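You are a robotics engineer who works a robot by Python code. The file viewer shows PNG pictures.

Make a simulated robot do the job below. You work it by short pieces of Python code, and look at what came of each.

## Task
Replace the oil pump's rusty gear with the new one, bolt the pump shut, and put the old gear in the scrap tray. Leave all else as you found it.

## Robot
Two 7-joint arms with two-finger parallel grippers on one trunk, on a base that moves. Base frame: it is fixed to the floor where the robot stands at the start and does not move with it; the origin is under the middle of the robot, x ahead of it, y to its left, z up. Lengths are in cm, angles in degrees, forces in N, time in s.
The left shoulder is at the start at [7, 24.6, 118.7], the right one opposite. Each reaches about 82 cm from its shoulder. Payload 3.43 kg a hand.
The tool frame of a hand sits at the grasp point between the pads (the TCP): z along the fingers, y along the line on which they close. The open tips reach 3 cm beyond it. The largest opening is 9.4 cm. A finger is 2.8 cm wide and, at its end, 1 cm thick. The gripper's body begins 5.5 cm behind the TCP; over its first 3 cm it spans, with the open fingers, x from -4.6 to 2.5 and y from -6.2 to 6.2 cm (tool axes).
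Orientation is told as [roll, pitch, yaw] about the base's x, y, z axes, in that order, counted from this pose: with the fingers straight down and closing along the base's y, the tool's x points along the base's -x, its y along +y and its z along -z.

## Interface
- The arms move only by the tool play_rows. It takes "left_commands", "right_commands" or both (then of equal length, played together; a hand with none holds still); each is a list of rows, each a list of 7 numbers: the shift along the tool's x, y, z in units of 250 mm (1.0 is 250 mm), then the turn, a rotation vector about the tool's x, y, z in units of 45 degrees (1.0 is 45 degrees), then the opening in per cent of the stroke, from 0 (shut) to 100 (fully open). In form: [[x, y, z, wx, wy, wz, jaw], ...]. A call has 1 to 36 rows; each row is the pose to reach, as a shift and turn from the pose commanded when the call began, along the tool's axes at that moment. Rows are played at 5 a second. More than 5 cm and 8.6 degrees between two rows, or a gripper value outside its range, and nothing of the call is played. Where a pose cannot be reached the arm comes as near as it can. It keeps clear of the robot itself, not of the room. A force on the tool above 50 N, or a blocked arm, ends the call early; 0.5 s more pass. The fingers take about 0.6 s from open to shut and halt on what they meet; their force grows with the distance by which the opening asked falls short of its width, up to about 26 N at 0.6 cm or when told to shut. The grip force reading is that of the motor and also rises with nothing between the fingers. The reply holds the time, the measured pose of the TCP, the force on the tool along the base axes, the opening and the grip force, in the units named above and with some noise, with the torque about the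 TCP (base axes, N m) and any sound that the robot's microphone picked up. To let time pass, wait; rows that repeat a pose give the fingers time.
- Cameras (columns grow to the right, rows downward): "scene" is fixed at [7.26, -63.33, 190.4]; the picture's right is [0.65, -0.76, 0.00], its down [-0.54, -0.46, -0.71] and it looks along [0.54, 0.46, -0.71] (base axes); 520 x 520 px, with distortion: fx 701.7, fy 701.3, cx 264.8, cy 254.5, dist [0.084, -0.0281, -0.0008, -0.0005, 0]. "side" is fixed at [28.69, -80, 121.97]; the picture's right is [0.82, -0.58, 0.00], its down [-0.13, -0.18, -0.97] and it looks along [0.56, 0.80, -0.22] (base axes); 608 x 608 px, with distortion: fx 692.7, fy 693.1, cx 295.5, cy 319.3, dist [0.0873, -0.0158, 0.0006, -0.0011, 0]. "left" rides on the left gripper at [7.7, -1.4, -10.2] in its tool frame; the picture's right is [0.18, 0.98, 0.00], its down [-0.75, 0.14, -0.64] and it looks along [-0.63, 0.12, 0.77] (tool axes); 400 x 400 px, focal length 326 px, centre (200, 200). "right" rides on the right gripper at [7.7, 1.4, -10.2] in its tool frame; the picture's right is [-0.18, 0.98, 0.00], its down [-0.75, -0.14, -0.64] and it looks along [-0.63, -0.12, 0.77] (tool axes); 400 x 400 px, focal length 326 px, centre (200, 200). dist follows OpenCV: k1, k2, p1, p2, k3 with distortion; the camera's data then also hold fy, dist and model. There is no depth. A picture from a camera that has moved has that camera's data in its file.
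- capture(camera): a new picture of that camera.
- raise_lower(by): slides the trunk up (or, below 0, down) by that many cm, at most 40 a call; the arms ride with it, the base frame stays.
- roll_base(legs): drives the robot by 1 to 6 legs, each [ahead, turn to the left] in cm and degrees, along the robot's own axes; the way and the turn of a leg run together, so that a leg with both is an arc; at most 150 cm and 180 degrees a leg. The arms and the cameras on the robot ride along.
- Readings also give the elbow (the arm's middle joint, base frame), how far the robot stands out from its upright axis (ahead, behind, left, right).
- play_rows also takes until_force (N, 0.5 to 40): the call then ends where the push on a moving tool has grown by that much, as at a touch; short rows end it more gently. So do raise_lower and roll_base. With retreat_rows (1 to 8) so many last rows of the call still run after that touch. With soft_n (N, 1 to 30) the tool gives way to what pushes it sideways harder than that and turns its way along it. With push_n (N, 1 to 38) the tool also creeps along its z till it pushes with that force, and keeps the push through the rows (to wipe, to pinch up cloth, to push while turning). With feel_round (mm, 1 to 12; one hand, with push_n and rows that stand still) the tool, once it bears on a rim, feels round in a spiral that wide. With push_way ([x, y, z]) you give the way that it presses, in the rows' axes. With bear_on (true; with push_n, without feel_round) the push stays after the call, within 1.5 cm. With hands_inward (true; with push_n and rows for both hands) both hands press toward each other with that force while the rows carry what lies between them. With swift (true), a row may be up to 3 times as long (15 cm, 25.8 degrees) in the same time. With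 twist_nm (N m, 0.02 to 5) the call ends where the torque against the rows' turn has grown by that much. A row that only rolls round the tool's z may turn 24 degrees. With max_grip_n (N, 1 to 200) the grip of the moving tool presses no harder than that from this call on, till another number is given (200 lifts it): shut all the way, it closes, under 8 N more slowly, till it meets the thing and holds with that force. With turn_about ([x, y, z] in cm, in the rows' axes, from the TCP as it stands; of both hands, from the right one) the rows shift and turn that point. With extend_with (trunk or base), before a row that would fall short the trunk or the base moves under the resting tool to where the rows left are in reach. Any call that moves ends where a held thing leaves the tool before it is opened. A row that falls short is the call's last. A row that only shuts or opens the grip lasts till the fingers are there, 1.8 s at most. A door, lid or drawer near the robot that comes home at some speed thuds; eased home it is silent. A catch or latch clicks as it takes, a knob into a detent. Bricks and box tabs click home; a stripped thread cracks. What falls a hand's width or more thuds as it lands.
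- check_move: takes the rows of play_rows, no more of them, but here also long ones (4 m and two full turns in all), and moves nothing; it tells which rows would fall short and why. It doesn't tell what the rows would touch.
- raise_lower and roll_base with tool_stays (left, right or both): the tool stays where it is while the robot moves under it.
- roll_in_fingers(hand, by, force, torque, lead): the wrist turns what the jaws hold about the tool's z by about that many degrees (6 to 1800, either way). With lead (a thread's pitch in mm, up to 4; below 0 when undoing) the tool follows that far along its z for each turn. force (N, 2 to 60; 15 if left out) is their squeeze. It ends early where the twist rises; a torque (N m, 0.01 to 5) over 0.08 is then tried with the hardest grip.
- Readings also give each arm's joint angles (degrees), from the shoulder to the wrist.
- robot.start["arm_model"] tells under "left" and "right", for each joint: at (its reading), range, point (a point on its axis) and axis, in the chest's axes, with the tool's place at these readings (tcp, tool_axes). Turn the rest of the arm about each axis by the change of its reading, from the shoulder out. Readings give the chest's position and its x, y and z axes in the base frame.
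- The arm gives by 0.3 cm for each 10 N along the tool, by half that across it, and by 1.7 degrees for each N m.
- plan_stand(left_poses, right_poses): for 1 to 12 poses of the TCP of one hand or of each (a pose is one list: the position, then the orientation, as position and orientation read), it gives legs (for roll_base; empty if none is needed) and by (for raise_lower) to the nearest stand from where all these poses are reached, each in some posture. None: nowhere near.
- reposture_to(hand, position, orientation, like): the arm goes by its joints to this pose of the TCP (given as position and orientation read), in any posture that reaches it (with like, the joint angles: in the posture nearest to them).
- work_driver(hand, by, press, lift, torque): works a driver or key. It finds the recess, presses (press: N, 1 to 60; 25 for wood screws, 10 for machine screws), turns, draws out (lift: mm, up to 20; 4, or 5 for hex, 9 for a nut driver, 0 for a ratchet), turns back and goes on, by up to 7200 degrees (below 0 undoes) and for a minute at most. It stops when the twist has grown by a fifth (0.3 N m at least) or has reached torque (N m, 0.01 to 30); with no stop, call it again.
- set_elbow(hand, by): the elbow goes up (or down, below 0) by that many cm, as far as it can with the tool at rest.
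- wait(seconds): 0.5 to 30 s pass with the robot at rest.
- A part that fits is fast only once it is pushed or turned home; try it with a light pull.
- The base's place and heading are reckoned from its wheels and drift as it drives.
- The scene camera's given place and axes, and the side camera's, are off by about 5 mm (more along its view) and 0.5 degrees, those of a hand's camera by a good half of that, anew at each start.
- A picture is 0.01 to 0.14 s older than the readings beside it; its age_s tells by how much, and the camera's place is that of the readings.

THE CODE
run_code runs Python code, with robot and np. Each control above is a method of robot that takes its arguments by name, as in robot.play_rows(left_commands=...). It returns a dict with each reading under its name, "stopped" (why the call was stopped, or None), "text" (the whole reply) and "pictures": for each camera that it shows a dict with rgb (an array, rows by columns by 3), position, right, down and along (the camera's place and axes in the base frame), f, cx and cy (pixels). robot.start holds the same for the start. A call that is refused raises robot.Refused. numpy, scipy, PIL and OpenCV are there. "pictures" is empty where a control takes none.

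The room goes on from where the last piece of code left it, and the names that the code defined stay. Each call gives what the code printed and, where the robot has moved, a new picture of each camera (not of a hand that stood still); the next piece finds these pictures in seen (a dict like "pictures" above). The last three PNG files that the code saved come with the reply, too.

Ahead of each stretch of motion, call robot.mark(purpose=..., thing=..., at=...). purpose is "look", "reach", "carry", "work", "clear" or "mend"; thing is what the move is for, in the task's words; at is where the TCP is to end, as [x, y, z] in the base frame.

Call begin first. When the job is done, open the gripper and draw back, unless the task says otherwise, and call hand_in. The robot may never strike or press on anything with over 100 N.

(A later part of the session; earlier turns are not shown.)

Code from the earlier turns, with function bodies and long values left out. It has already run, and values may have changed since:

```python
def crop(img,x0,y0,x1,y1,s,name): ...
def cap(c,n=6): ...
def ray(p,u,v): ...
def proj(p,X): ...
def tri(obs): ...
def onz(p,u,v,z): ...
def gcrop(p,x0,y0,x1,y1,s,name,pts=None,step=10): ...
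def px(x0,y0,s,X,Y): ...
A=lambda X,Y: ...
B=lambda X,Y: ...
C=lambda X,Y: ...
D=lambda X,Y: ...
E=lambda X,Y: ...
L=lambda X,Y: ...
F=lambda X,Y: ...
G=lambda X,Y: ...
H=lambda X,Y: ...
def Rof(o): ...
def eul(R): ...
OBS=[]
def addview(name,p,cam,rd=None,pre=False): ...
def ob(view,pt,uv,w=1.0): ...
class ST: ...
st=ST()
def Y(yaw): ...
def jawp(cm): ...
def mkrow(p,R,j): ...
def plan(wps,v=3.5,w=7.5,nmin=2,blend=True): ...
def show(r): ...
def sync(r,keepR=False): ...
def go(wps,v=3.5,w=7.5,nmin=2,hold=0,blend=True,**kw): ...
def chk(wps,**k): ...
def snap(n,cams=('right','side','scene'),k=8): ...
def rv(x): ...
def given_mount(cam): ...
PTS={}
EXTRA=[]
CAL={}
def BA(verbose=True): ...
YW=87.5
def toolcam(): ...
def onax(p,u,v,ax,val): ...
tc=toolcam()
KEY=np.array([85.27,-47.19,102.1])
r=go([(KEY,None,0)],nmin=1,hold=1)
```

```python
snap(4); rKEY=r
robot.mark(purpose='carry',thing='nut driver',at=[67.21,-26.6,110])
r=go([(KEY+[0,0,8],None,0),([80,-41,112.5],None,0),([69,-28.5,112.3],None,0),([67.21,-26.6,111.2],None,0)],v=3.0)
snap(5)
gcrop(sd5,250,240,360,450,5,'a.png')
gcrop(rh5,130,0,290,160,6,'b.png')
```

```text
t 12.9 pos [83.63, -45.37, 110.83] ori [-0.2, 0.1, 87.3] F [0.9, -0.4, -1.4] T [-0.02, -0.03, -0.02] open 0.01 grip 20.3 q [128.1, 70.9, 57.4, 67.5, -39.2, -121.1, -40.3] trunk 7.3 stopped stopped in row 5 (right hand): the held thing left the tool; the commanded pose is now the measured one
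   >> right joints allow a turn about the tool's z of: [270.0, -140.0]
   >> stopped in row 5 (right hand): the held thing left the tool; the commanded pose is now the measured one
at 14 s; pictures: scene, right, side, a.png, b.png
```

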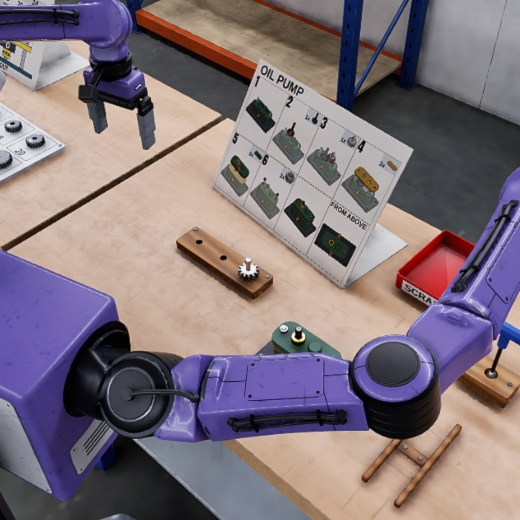

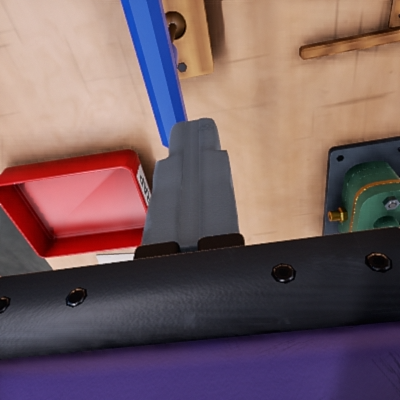

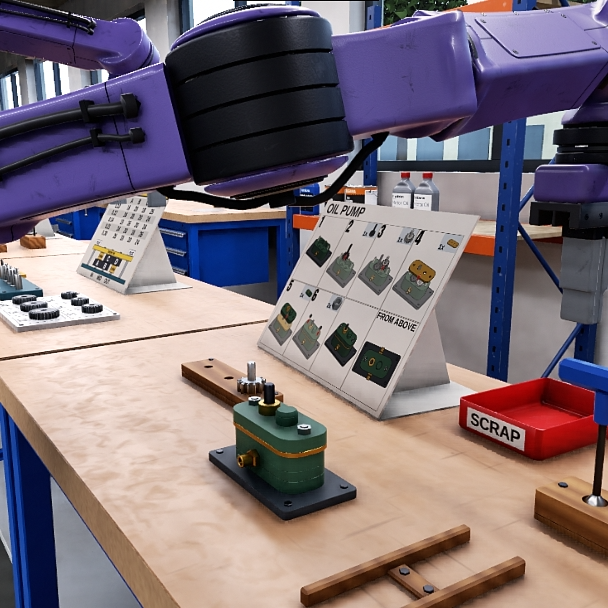

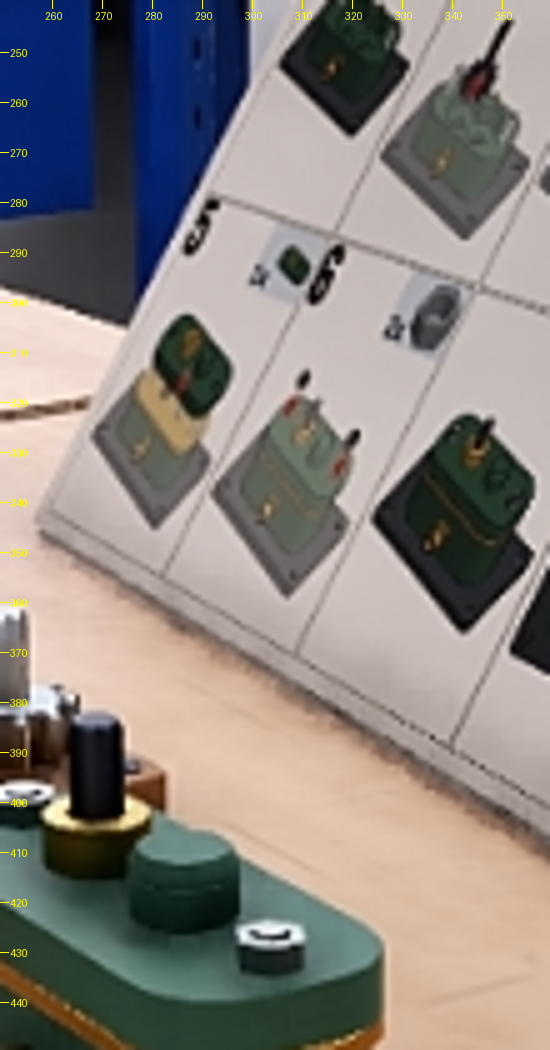

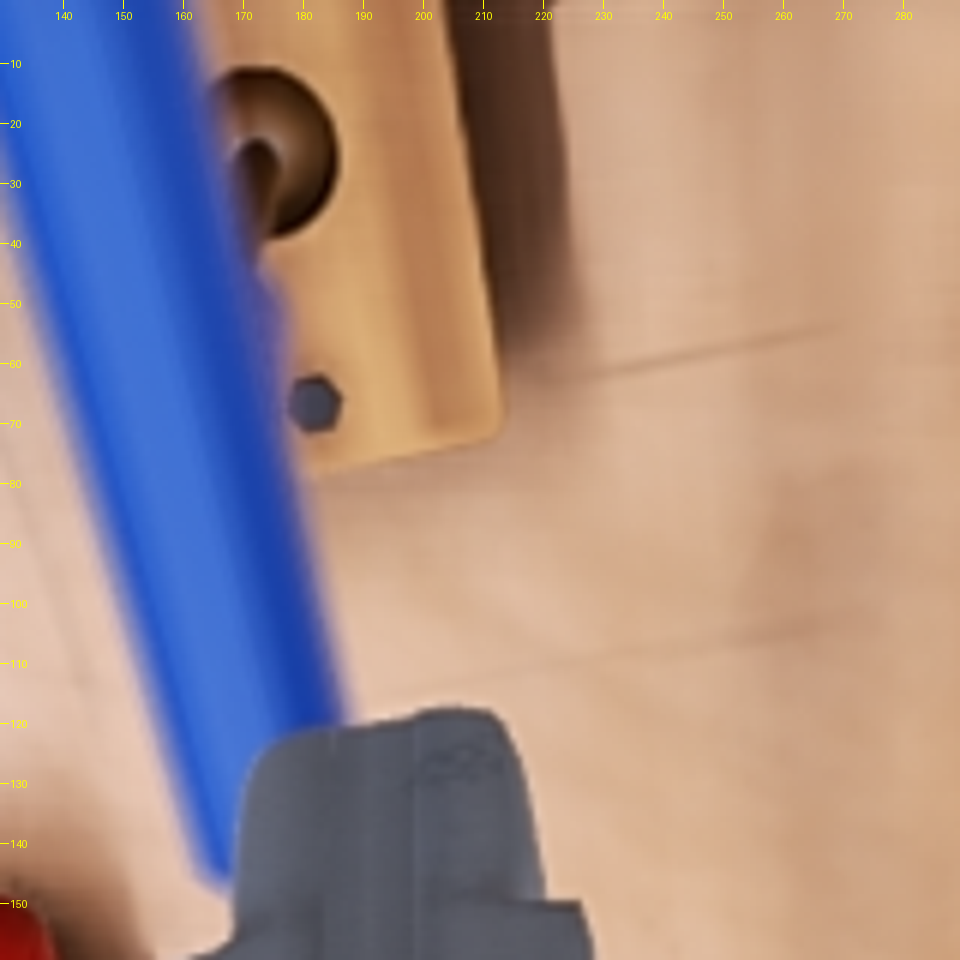

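```python
r=robot.wait(seconds=0.5); show(r); sync(r)
snap(5)
gcrop(sd5,520,230,608,530,4,'a.png')
gcrop(rh5,100,0,400,250,4,'b.png',None,20)
gcrop(rh4,100,0,400,250,4,'c.png',None,20)
```

```text
t 14.7 pos [83.74, -45.36, 110.9] ori [0.1, 0.0, 87.2] F [-1.3, 0.3, -0.2] T [-0.02, 0.0, 0.0] open 0.01 grip 20.8 q [128.0, 70.8, 57.3, 67.2, -39.0, -121.1, -40.3] trunk 7.3 stopped None
   >> right_mean force: [0.37, 0.21, -0.31]
at 15 s; pictures: scene, side, a.png, b.png, c.png
```

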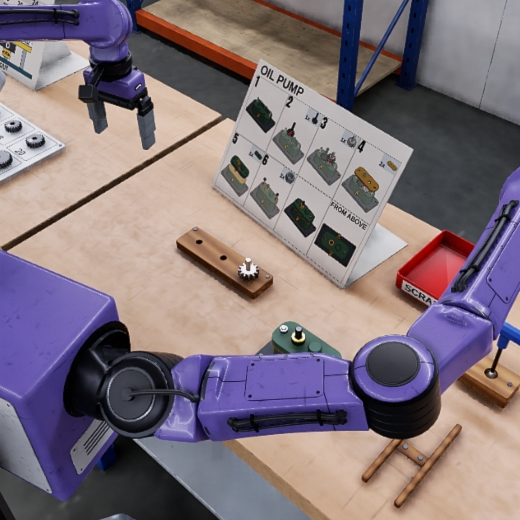

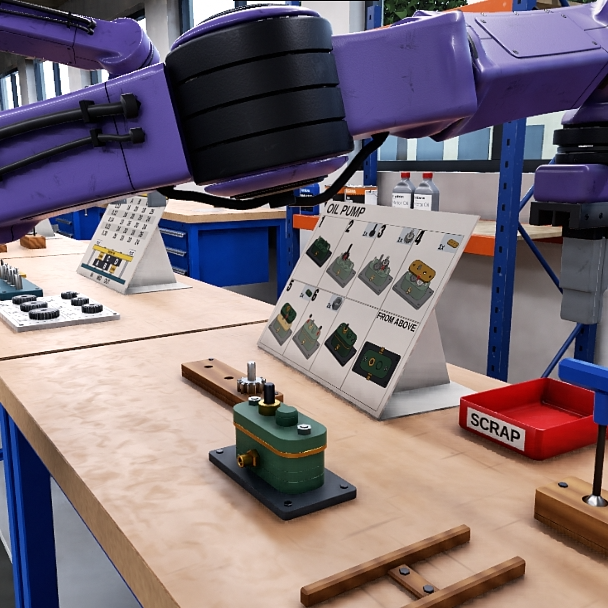

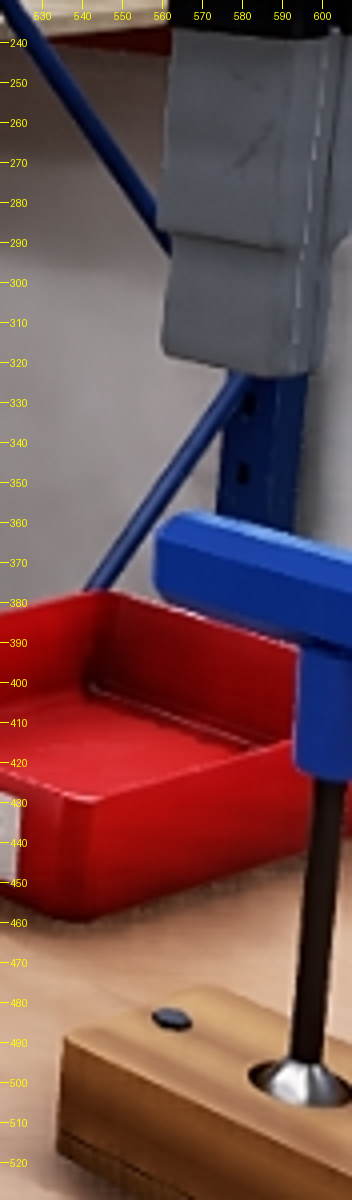

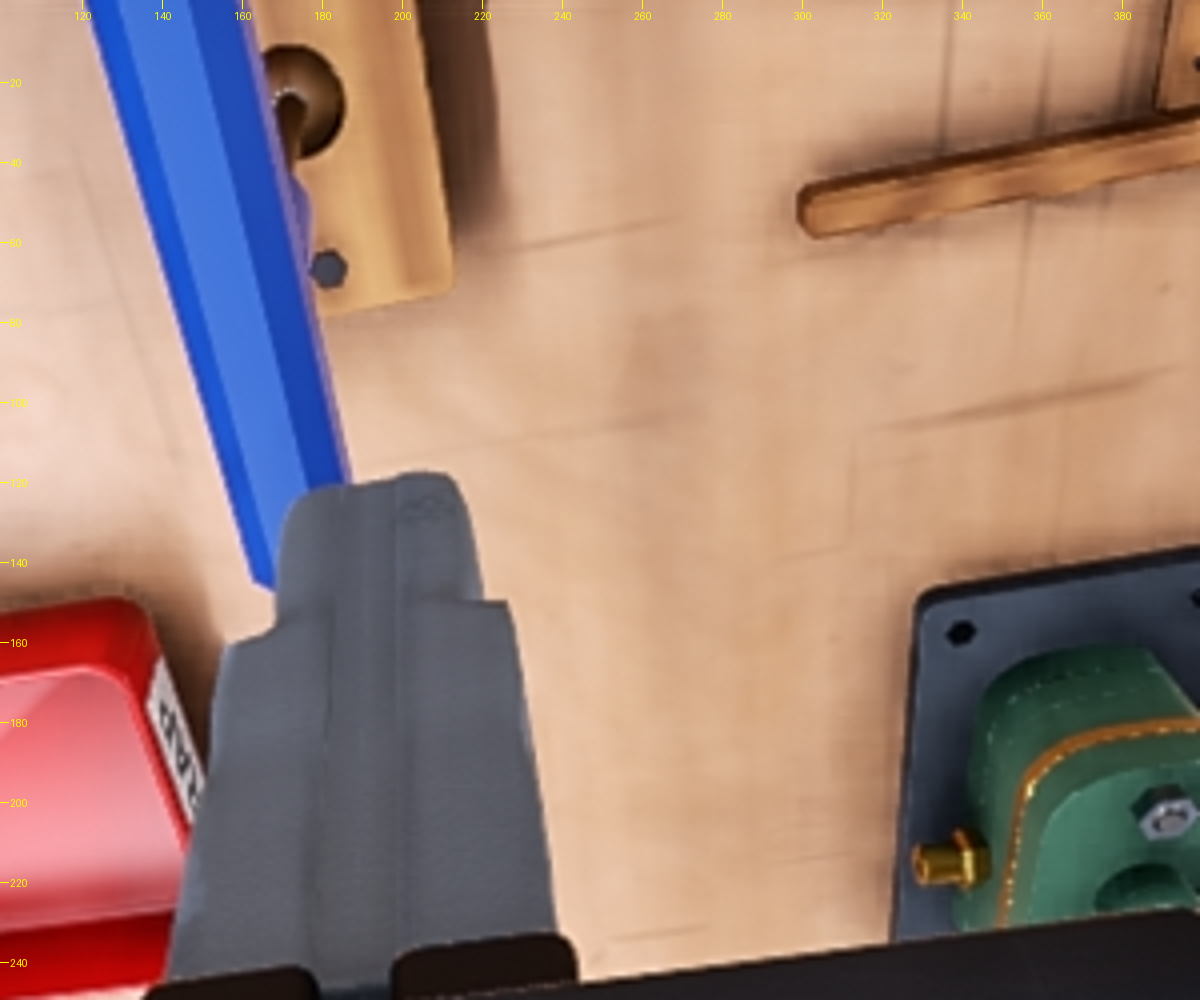

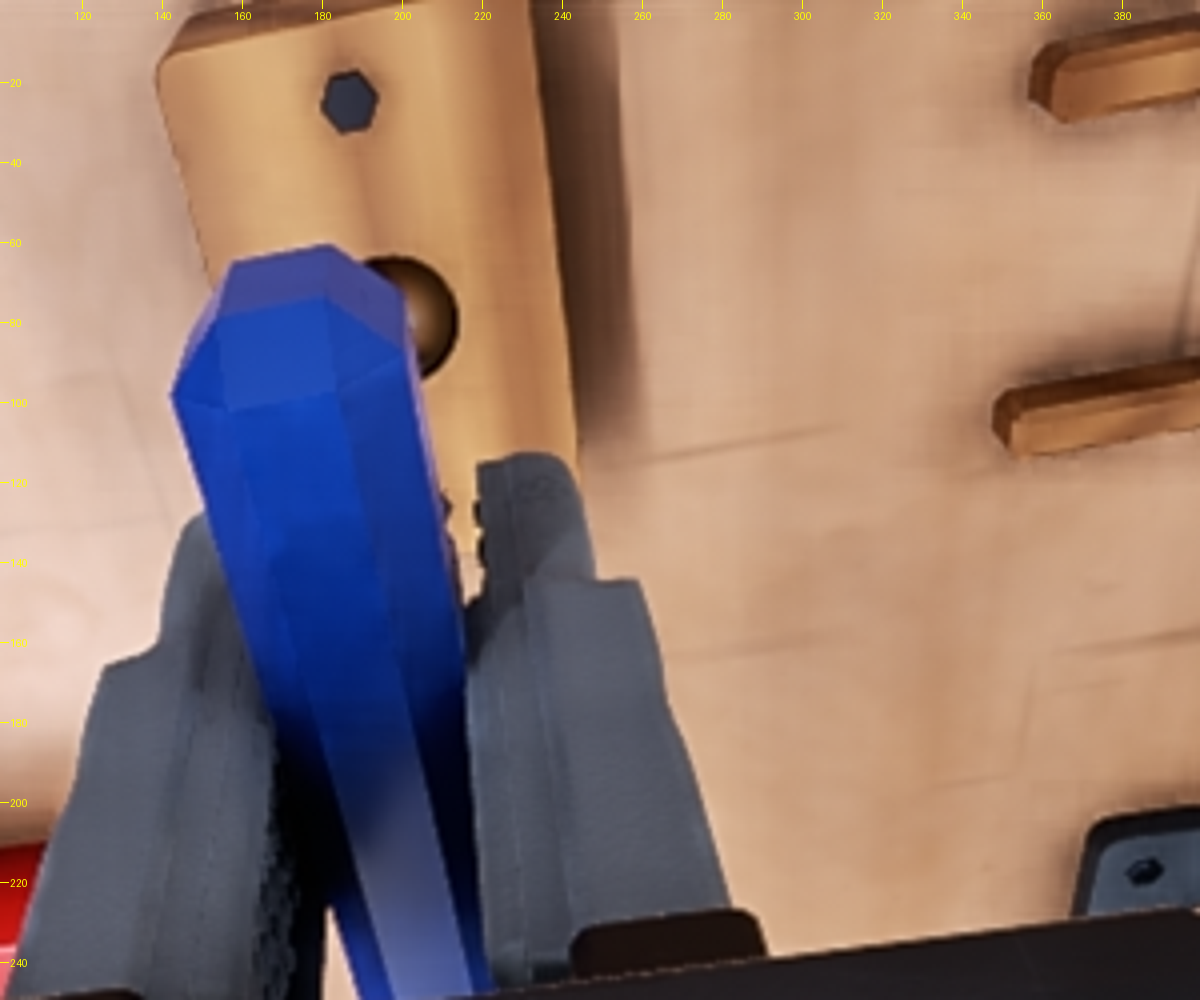

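```python
for k,q in dict(keyscrew=(329,269),scr_fr=(961,633),nutR=(1168,819)).items(): ob('rh5',k,px(100,0,4,*q))
for k,q in dict(keyscrew2=(350,101),scr_fr=(1144,871)).items(): ob('rh4',k,px(100,0,4,*q))
OBS[:]=[o for o in OBS if not (o[0]=='rh2' and o[1]=='rail1far')]
BA()
c=CAL['rh5']
print([onz(c,*px(100,0,4,X,Yy),103.5) for X,Yy in [(124,0),(190,0),(273,550),(306,480)]])
```

```text
cost 18.1 []
scene [-0.13  0.08  0.21  0.08  0.5  -0.51] [0.32 0.32 0.3  0.14 0.17 0.12]
side [-0.2  -0.11 -0.21  0.1   0.22 -0.01] [0.16 0.17 0.19 0.12 0.15 0.12]
right [ 0.06  0.05 -0.08 -0.21 -0.39 -0.03] [0.04 0.02 0.07 0.07 0.14 0.08]
left [ 0.06 -0.18 -0.19  0.1  -0.05  0.03] [0.18 0.19 0.21 0.21 0.2  0.2 ]
pre [ 0.09  0.06 -0.14] [0.12 0.16 0.17]
g [ 1.35  3.01  2.37 -6.34  2.17  3.95  0.08] [0.02 0.04 0.04 0.06 0.02 0.03 0.02]
Hs1 [ 65.45 -43.04  88.65] [0.08 0.07 0.11]
Hs2 [ 65.31 -45.85  88.65] [0.08 0.07 0.11]
blkscrew [80.03 17.08 90.06] [0.14 0.17 0.15]
blkscrew2 [79.22 -3.23 90.07] [0.13 0.15 0.15]
boss [ 67.36 -23.29  96.23] [0.06 0.06 0.09]
hole1 [77.59  7.02 89.87] [0.13 0.16 0.14]
hole2 [77.88 13.99 89.87] [0.13 0.16 0.14]
keyhole [ 85.27 -47.33  90.91] [0.05 0.06 0.13]
keyscrew [ 85.42 -43.91  91.04] [0.05 0.06 0.13]
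keyscrew2 [ 85.1  -50.72  91.04] [0.04 0.05 0.13]
newtop [77.37  0.11 94.02] [0.14 0.17 0.14]
nutL [ 67.63 -16.43  95.42] [0.07 0.06 0.08]
nutR [ 67.2  -26.6   95.42] [0.06 0.06 0.08]
rail1far [ 74.1  -41.8   89.16] [0.19 0.15 0.2 ]
rail2far [ 73.8  -47.82  89.18] [0.2  0.14 0.2 ]
scr_fr [ 70.47 -29.06  89.02] [0.06 0.06 0.09]
scr_nl [ 64.34 -13.91  89.04] [0.09 0.11 0.09]
scr_nr [ 63.69 -28.74  89.04] [0.08 0.07 0.09]
shaft [ 67.48 -19.73  98.04] [0.06 0.06 0.09]
[array([ 85.41, -51.22, 103.5 ]), array([ 84.66, -51.04, 103.5 ]), array([ 85.83, -43.9 , 103.5 ]), array([ 85.03, -44.9 , 103.5 ])]
at 15 s; pictures: none, as the robot has not moved
```

```python
KEY=np.array([85.27,-47.3,104.05])
robot.mark(purpose='mend',thing='nut driver',at=list(KEY))
r=go([(KEY+[0,0,4.5],Y(87.2),40),(KEY,None,34)],v=1.8)
r=go([(KEY,None,0)],nmin=1,hold=1); rKEY=r
snap(6,('right','side'))
r=go([(KEY+[0,0,4],None,0)],v=0.6,until_force=8)
```

```text
t 16.4 pos [85.15, -47.33, 103.89] ori [-0.2, 0.2, 87.2] F [-0.5, 1.0, 0.4] T [0.0, 0.0, 0.03] open 3.3 grip 0.1 q [119.1, 69.6, 55.5, 62.2, -44.2, -107.3, -51.8] trunk 7.3 stopped None
   >> right joints allow a turn about the tool's z of: [270.0, -120.0]
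t 17.3 pos [85.11, -47.23, 104.05] ori [-0.3, 0.2, 87.2] F [-0.3, -0.2, 2.9] T [-0.02, 0.01, -0.03] open 1.76 grip 26.2 q [119.2, 69.6, 55.5, 62.3, -44.2, -107.3, -51.7] trunk 7.3 stopped None
   >> right_mean force: [-0.09, 0.01, 1.85]
   >> right joints allow a turn about the tool's z of: [270.0, -120.0]
t 19.6 pos [85.16, -47.4, 107.97] ori [-0.2, 0.1, 87.2] F [-0.7, 0.4, -1.6] T [0.01, 0.01, -0.03] open 1.75 grip 25.5 q [123.8, 68.1, 55.2, 60.4, -40.7, -114.1, -48.9] trunk 7.3 stopped None
   >> right joints allow a turn about the tool's z of: [270.0, -130.0]
at 20 s; pictures: scene, right, side
```

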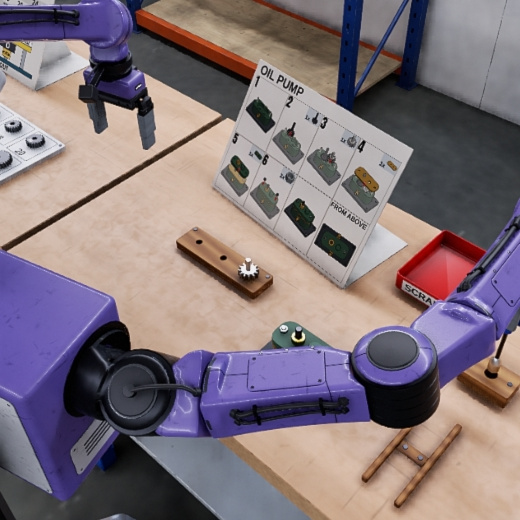

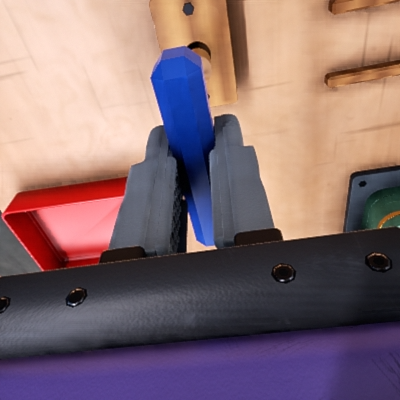

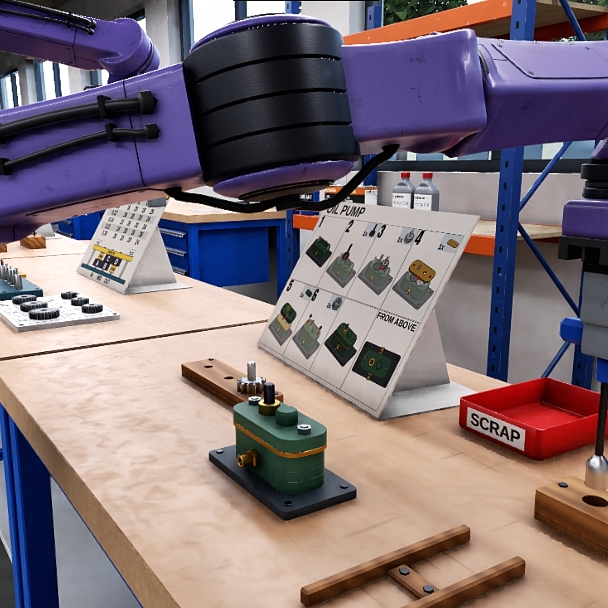

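```python
snap(7)
robot.mark(purpose='carry',thing='nut driver',at=[67.2,-26.6,112.2])
r=go([(KEY+[-1,1,8],None,0),([78,-39,114.5],None,0),([68.5,-28,114.3],None,0),([67.2,-26.6,112.6],None,0)],v=2.8)
snap(8)
gcrop(sd8,250,240,360,450,5,'a.png')
gcrop(rh8,130,0,290,160,6,'b.png')
gcrop(sc8,270,280,370,400,7,'c.png')
```

```text
t 22.8 pos [66.95, -26.7, 112.69] ori [-0.2, 0.1, 87.2] F [0.3, 0.3, -1.0] T [-0.01, 0.01, -0.03] open 1.75 grip 25.5 q [150.1, 86.4, 52.1, 123.7, -24.2, -135.5, 13.5] trunk 7.3 stopped None
   >> right joints allow a turn about the tool's z of: [160.0, -180.0]
at 23 s; pictures: scene, right, side, a.png, b.png, c.png
```

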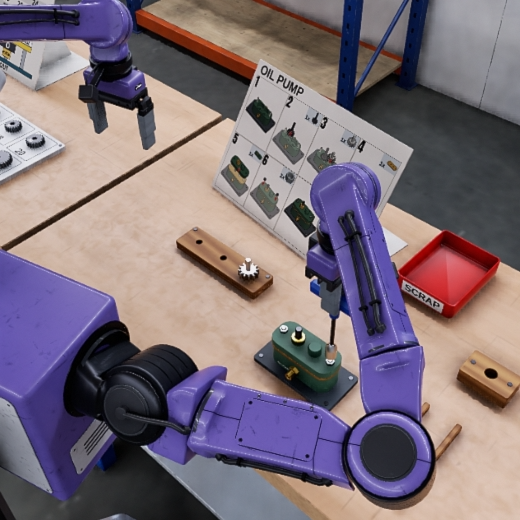

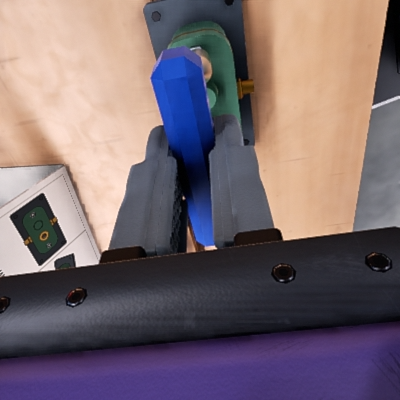

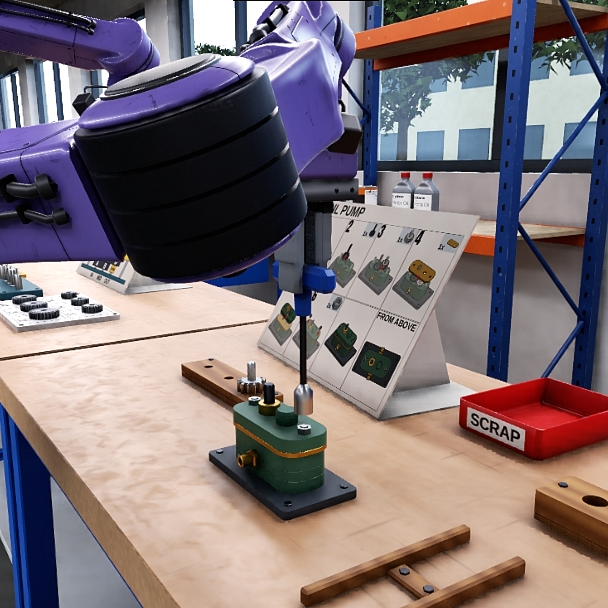

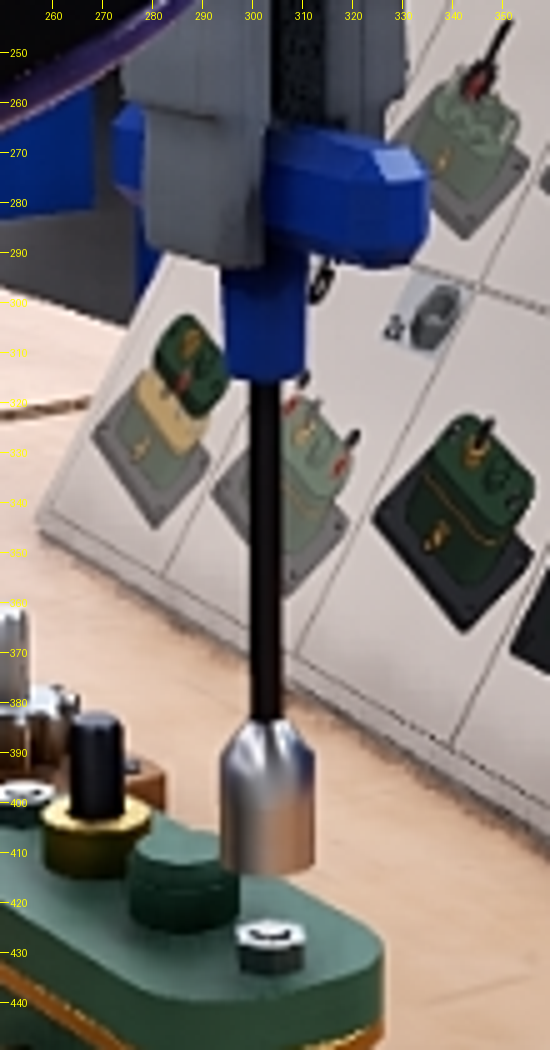

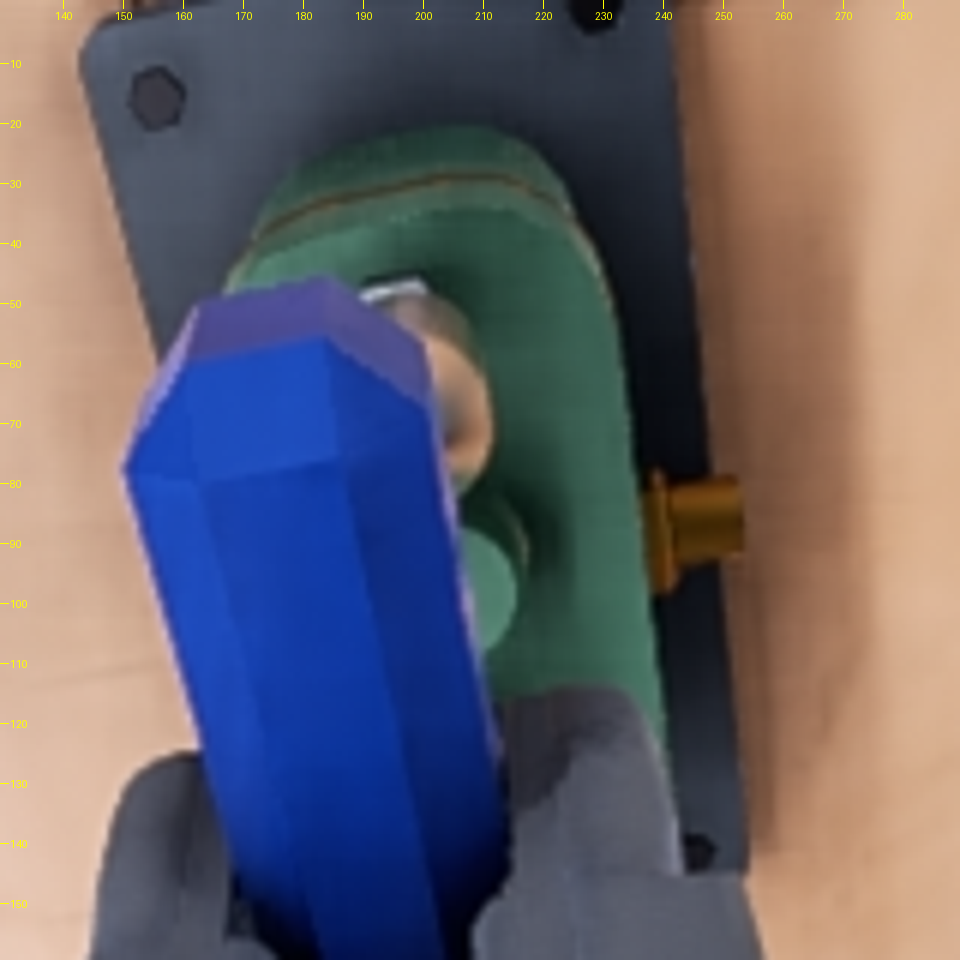

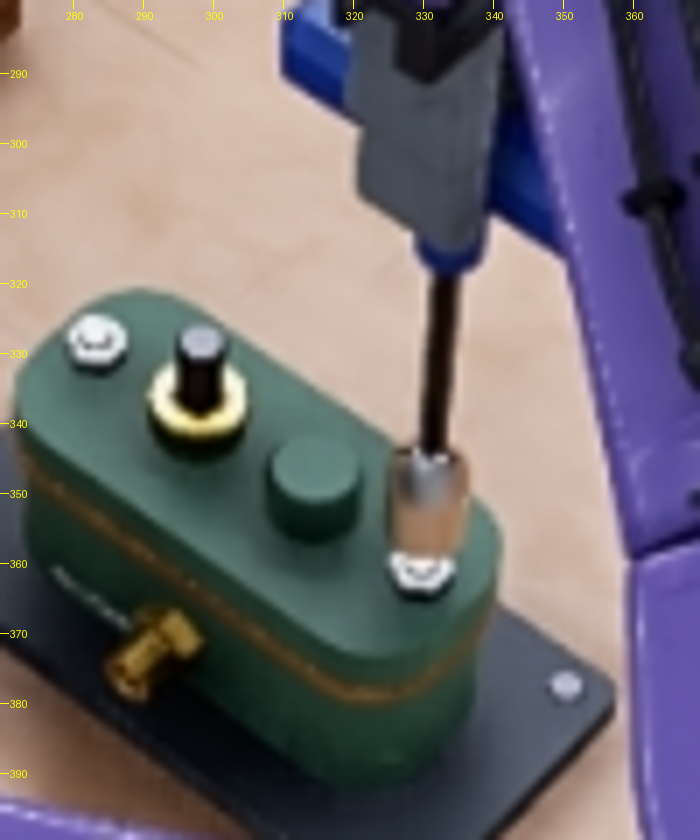

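```python
ob('rh8','scr_fr',px(130,0,6,157,98)); ob('rh8','scr_nl',px(130,0,6,694,852),0.5)
BA(False)
def circ(c,r,n=24,R=np.eye(3)):
    a=np.linspace(0,2*np.pi,n,endpoint=False); return np.array(c)+np.stack([r*np.cos(a),r*np.sin(a),0*a],1)@R.T
pos,R=CAL['rh8']['T']; print(pos,eul(R),PTS['nutR'],PTS['nutL'])
tip=pos+R@[0,0,15.75]; print(tip)
W=np.r_[circ(tip,0.96),circ(tip+[0,0,2.0],0.96),[PTS['nutR']]]
gcrop(CAL['sd8'],280,375,330,440,14,'a.png',W)
gcrop(CAL['rh8'],175,35,230,95,14,'b.png',W)
gcrop(CAL['sc8'],315,335,345,370,22,'c.png',W)
```

```text
[ 66.97873495 -26.6911597  112.66296018] [-0.16608612  0.12864649 87.21771872] [ 67.21040542 -26.60784552  95.4283954 ] [ 67.64685074 -16.4476219   95.42411307]
[ 67.0226198  -26.72869753  96.91306605]
at 23 s; pictures: a.png, b.png, c.png
```

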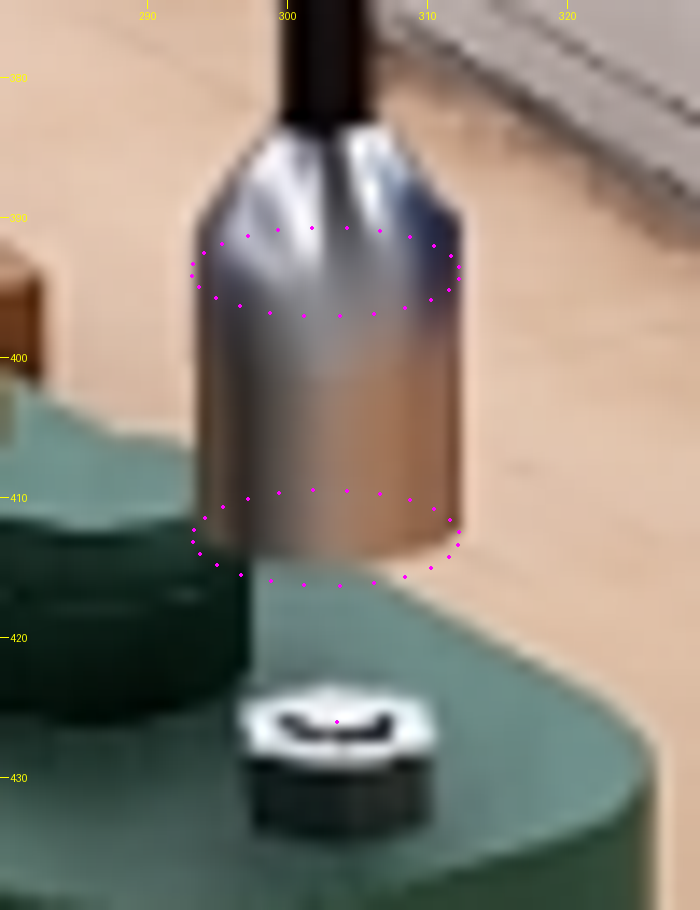

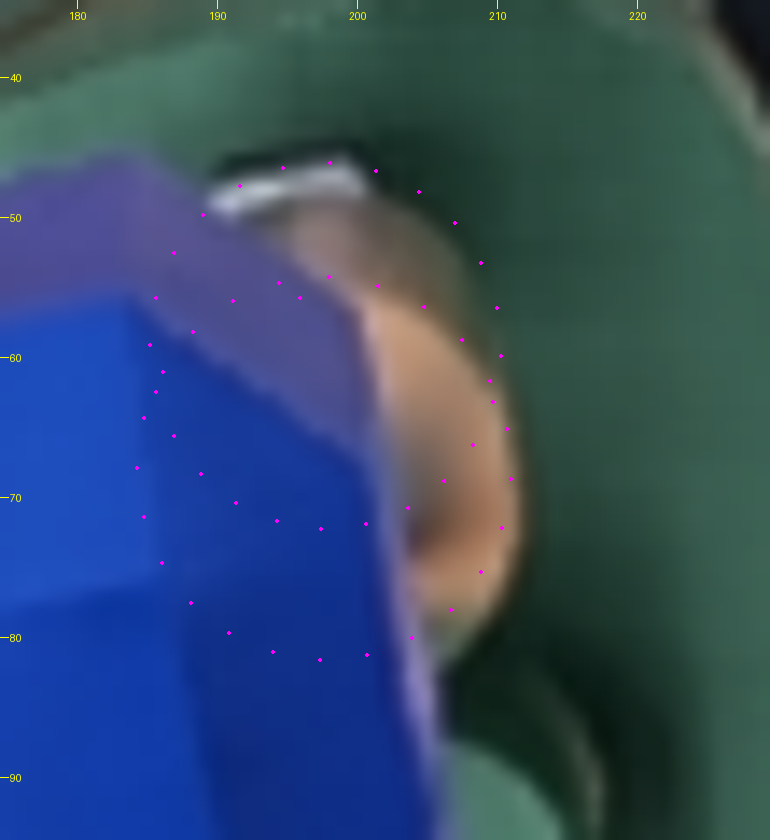

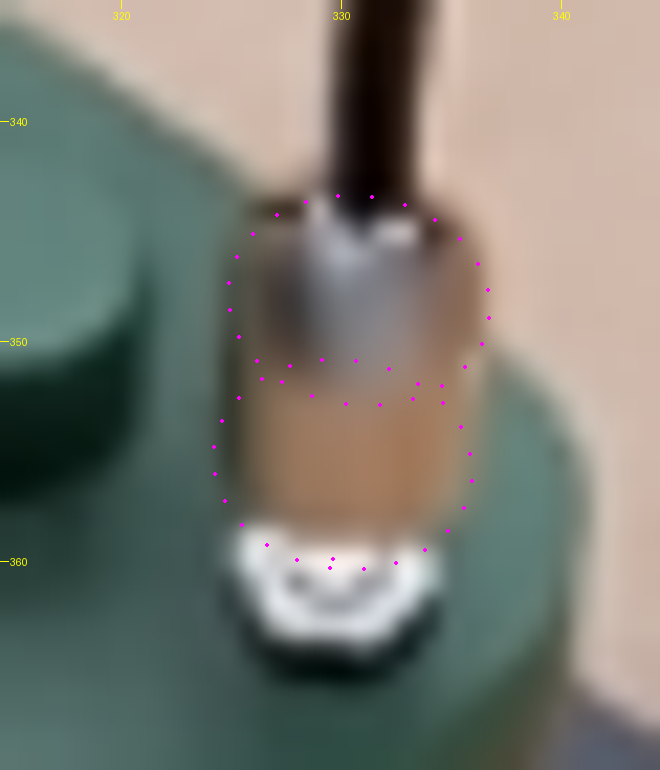

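```python
st.pos=pos.copy(); st.R=R.copy()
TIP=R.T@(np.array([67.08,-26.65,97.05])-pos); print(TIP)
def keypose(n,h,Rk): return PTS[n]+[0,0,h]-Rk@TIP
robot.mark(purpose='work',thing='right cover nut',at=list(keypose('nutR',0.6,st.R)))
r=go([(keypose('nutR',0.6,st.R),None,0)])
r=robot.work_driver(hand='right',by=-360,press=10,lift=9); show(r); sync(r)
snap(9)
gcrop(sd9,250,340,360,450,8,'a.png')
```

```text
[-0.08108238 -0.05388975 15.61303929]
t 23.8 pos [67.09, -26.71, 111.54] ori [-0.2, 0.2, 87.2] F [-0.1, -0.4, -1.1] T [0.01, 0.0, -0.01] open 1.75 grip 26.0 q [149.1, 87.1, 51.4, 124.3, -27.1, -133.3, 11.8] trunk 7.3 stopped None
   >> right joints allow a turn about the tool's z of: [160.0, -180.0]
t 45.3 pos [66.6, -26.67, 110.56] ori [-1.4, 2.3, 153.9] F [-1.2, -0.6, 0.8] T [-0.12, 0.09, 0.03] open 1.74 grip 25.8 q [149.8, 91.1, 50.7, 128.0, -31.4, -132.1, -55.3] trunk 7.3 stopped the bit has left its recess
   >> turned: -46.0
   >> stopped: the bit has left its recess
at 45 s; pictures: scene, right, side, a.png
```

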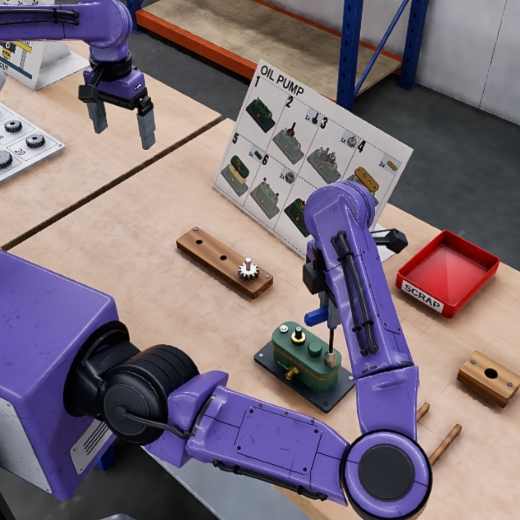

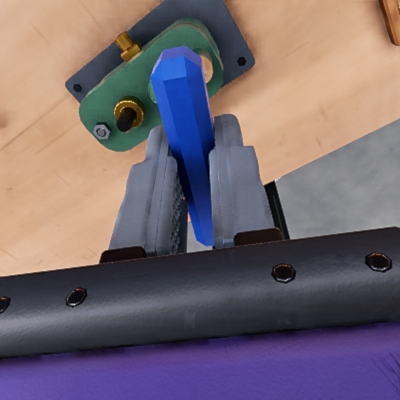

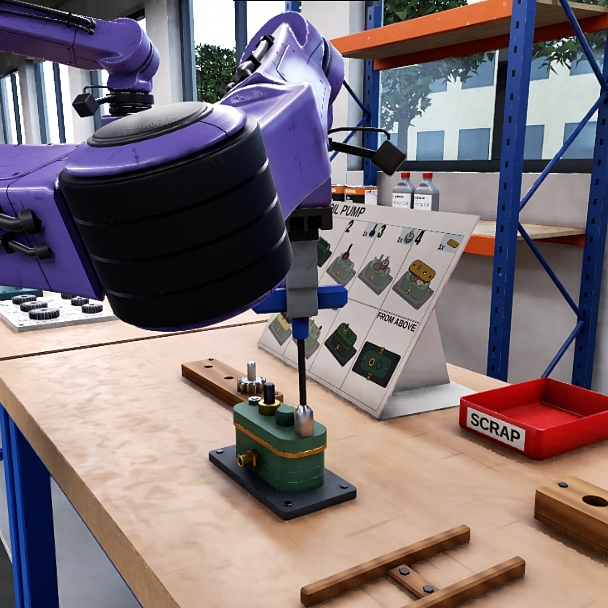

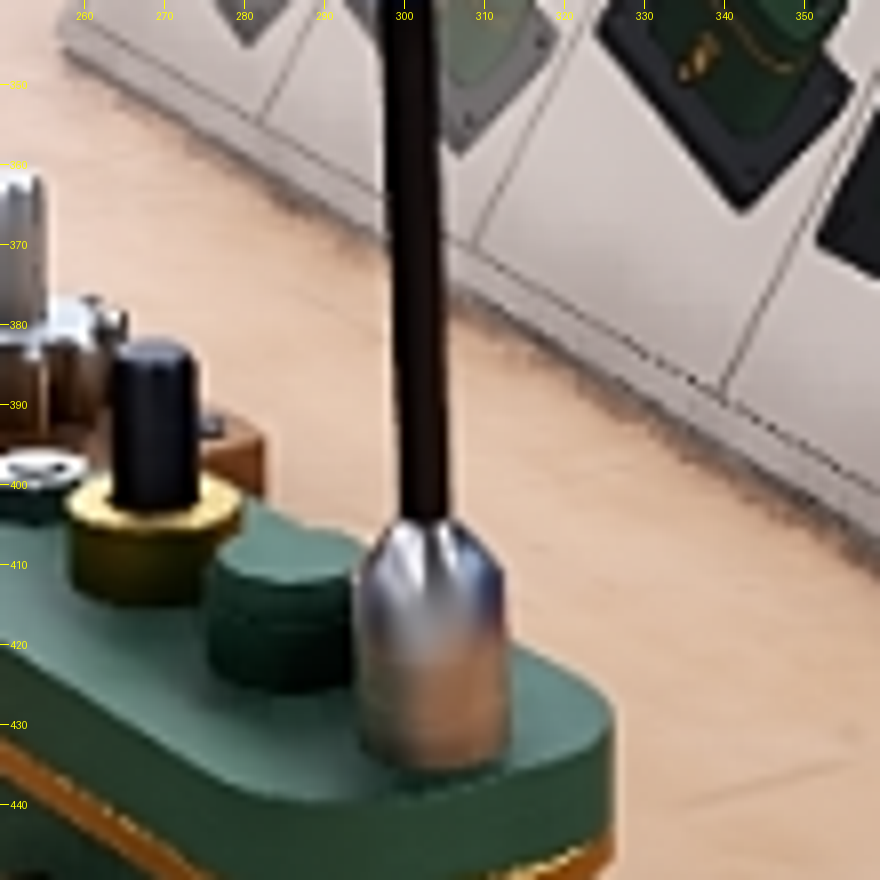

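```python
gcrop(rh9,55,20,265,160,5,'a.png')
print(st.pos+st.R@TIP, PTS['nutR'])
print(np.abs(rh9['rgb'][60:240,170:200].astype(float)-rh8['rgb'][60:240,170:200]).mean())
def rollrows(c,y0,y1,dz=0,tip=None,j=0,step=22):
    tip=TIP if tip is None else tip
    n=int(np.ceil(abs(y1-y0)/step+1)); sp=np.ones(n); sp[0]=sp[-1]=.5; s=np.cumsum(sp)/sp.sum()
    return [(np.array(c)+[0,0,dz*t]-Y(y0+(y1-y0)*t)@tip,Y(y0+(y1-y0)*t),j) for t in s]
def play(ps,check=False,**kw):
    rows=[[float(x) for x in mkrow(*q)] for q in ps]
    if check: print(robot.check_move(right_commands=rows)['text']); return
    r=robot.play_rows(right_commands=rows,**kw); show(r); st.r=r; st.jaw=ps[-1][2]
    if r['stopped'] or 'push_n' in kw or 'soft_n' in kw: sync(r)
    else: st.pos=np.array(ps[-1][0],float); st.R=ps[-1][1]
    return r
c=np.array([67.21,-26.62,94.97])
ps=[(c-Y(158)@TIP,Y(158),0)]+rollrows(c,158,255,0.04)
play(ps,True)
```

```text
[ 67.28123505 -26.51896651  94.96225715] [ 67.21040542 -26.60784552  95.4283954 ]
17.464259259259258
every row is in reach
at 45 s; pictures: scene, side, a.png
```

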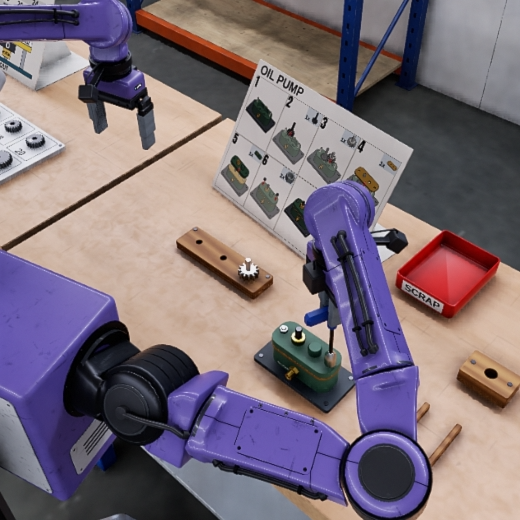

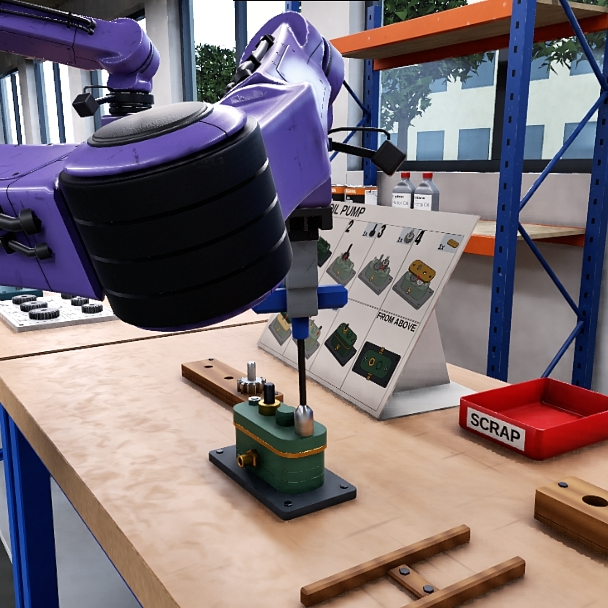

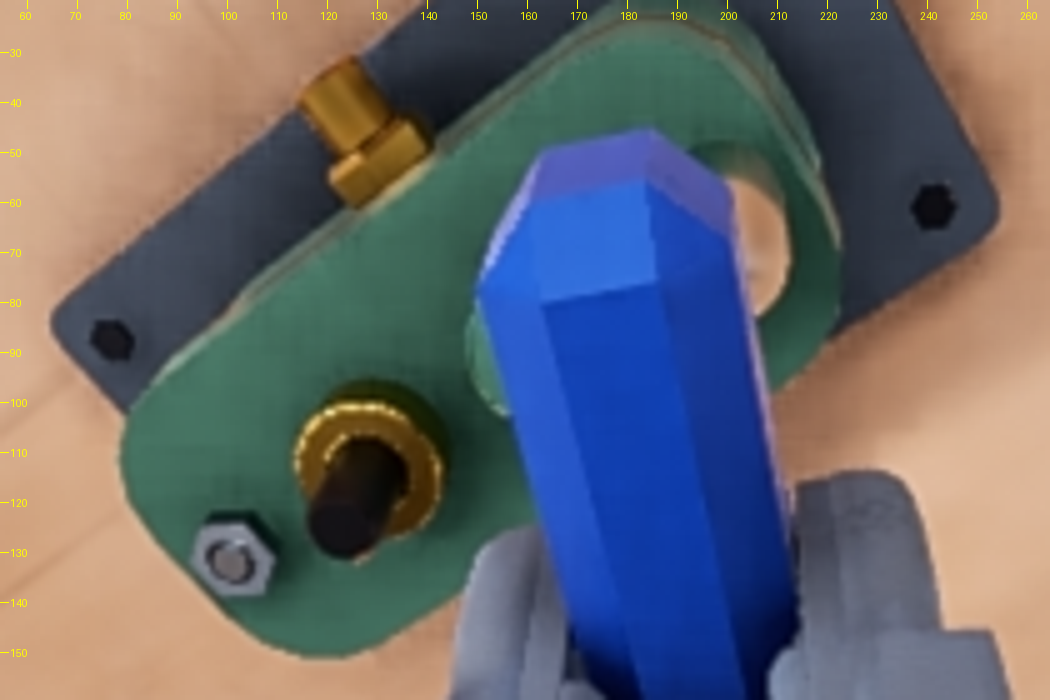

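```python
for k,q in dict(nutL=(232,563),scr_nr=(933,206),shaft=(340,527)).items(): ob('rh9',k,px(55,20,5,*q),0.5 if k=='shaft' else 1)
robot.mark(purpose='work',thing='right cover nut',at=list(c+[0,0,15.6]))
r=play(ps)
snap(10)
r=go([(st.pos+[0,0,1.2],None,0)])
snap(11)
gcrop(sd11,280,390,330,440,16,'a.png')
gcrop(sd8,280,390,330,440,16,'b.png')
gcrop(rh11,130,0,290,160,6,'c.png')
```

```text
t 47.5 pos [67.06, -26.58, 110.48] ori [0.4, 0.1, -105.1] F [-1.0, -0.8, -0.2] T [-0.07, 0.11, -0.01] open 1.74 grip 25.1 q [147.7, 88.1, 51.3, 125.2, -29.9, -131.4, -157.3] trunk 7.3 stopped None
   >> right joints allow a turn about the tool's z of: [330.0, -10.0]
t 48.3 pos [67.13, -26.57, 111.75] ori [0.6, 0.3, -105.0] F [1.0, -1.4, -1.2] T [0.01, 0.0, -0.01] open 1.75 grip 25.4 q [148.8, 87.6, 52.1, 124.5, -27.3, -133.3, -156.1] trunk 7.3 stopped None
   >> right joints allow a turn about the tool's z of: [330.0, -10.0]
at 48 s; pictures: scene, right, side, a.png, b.png, c.png
```

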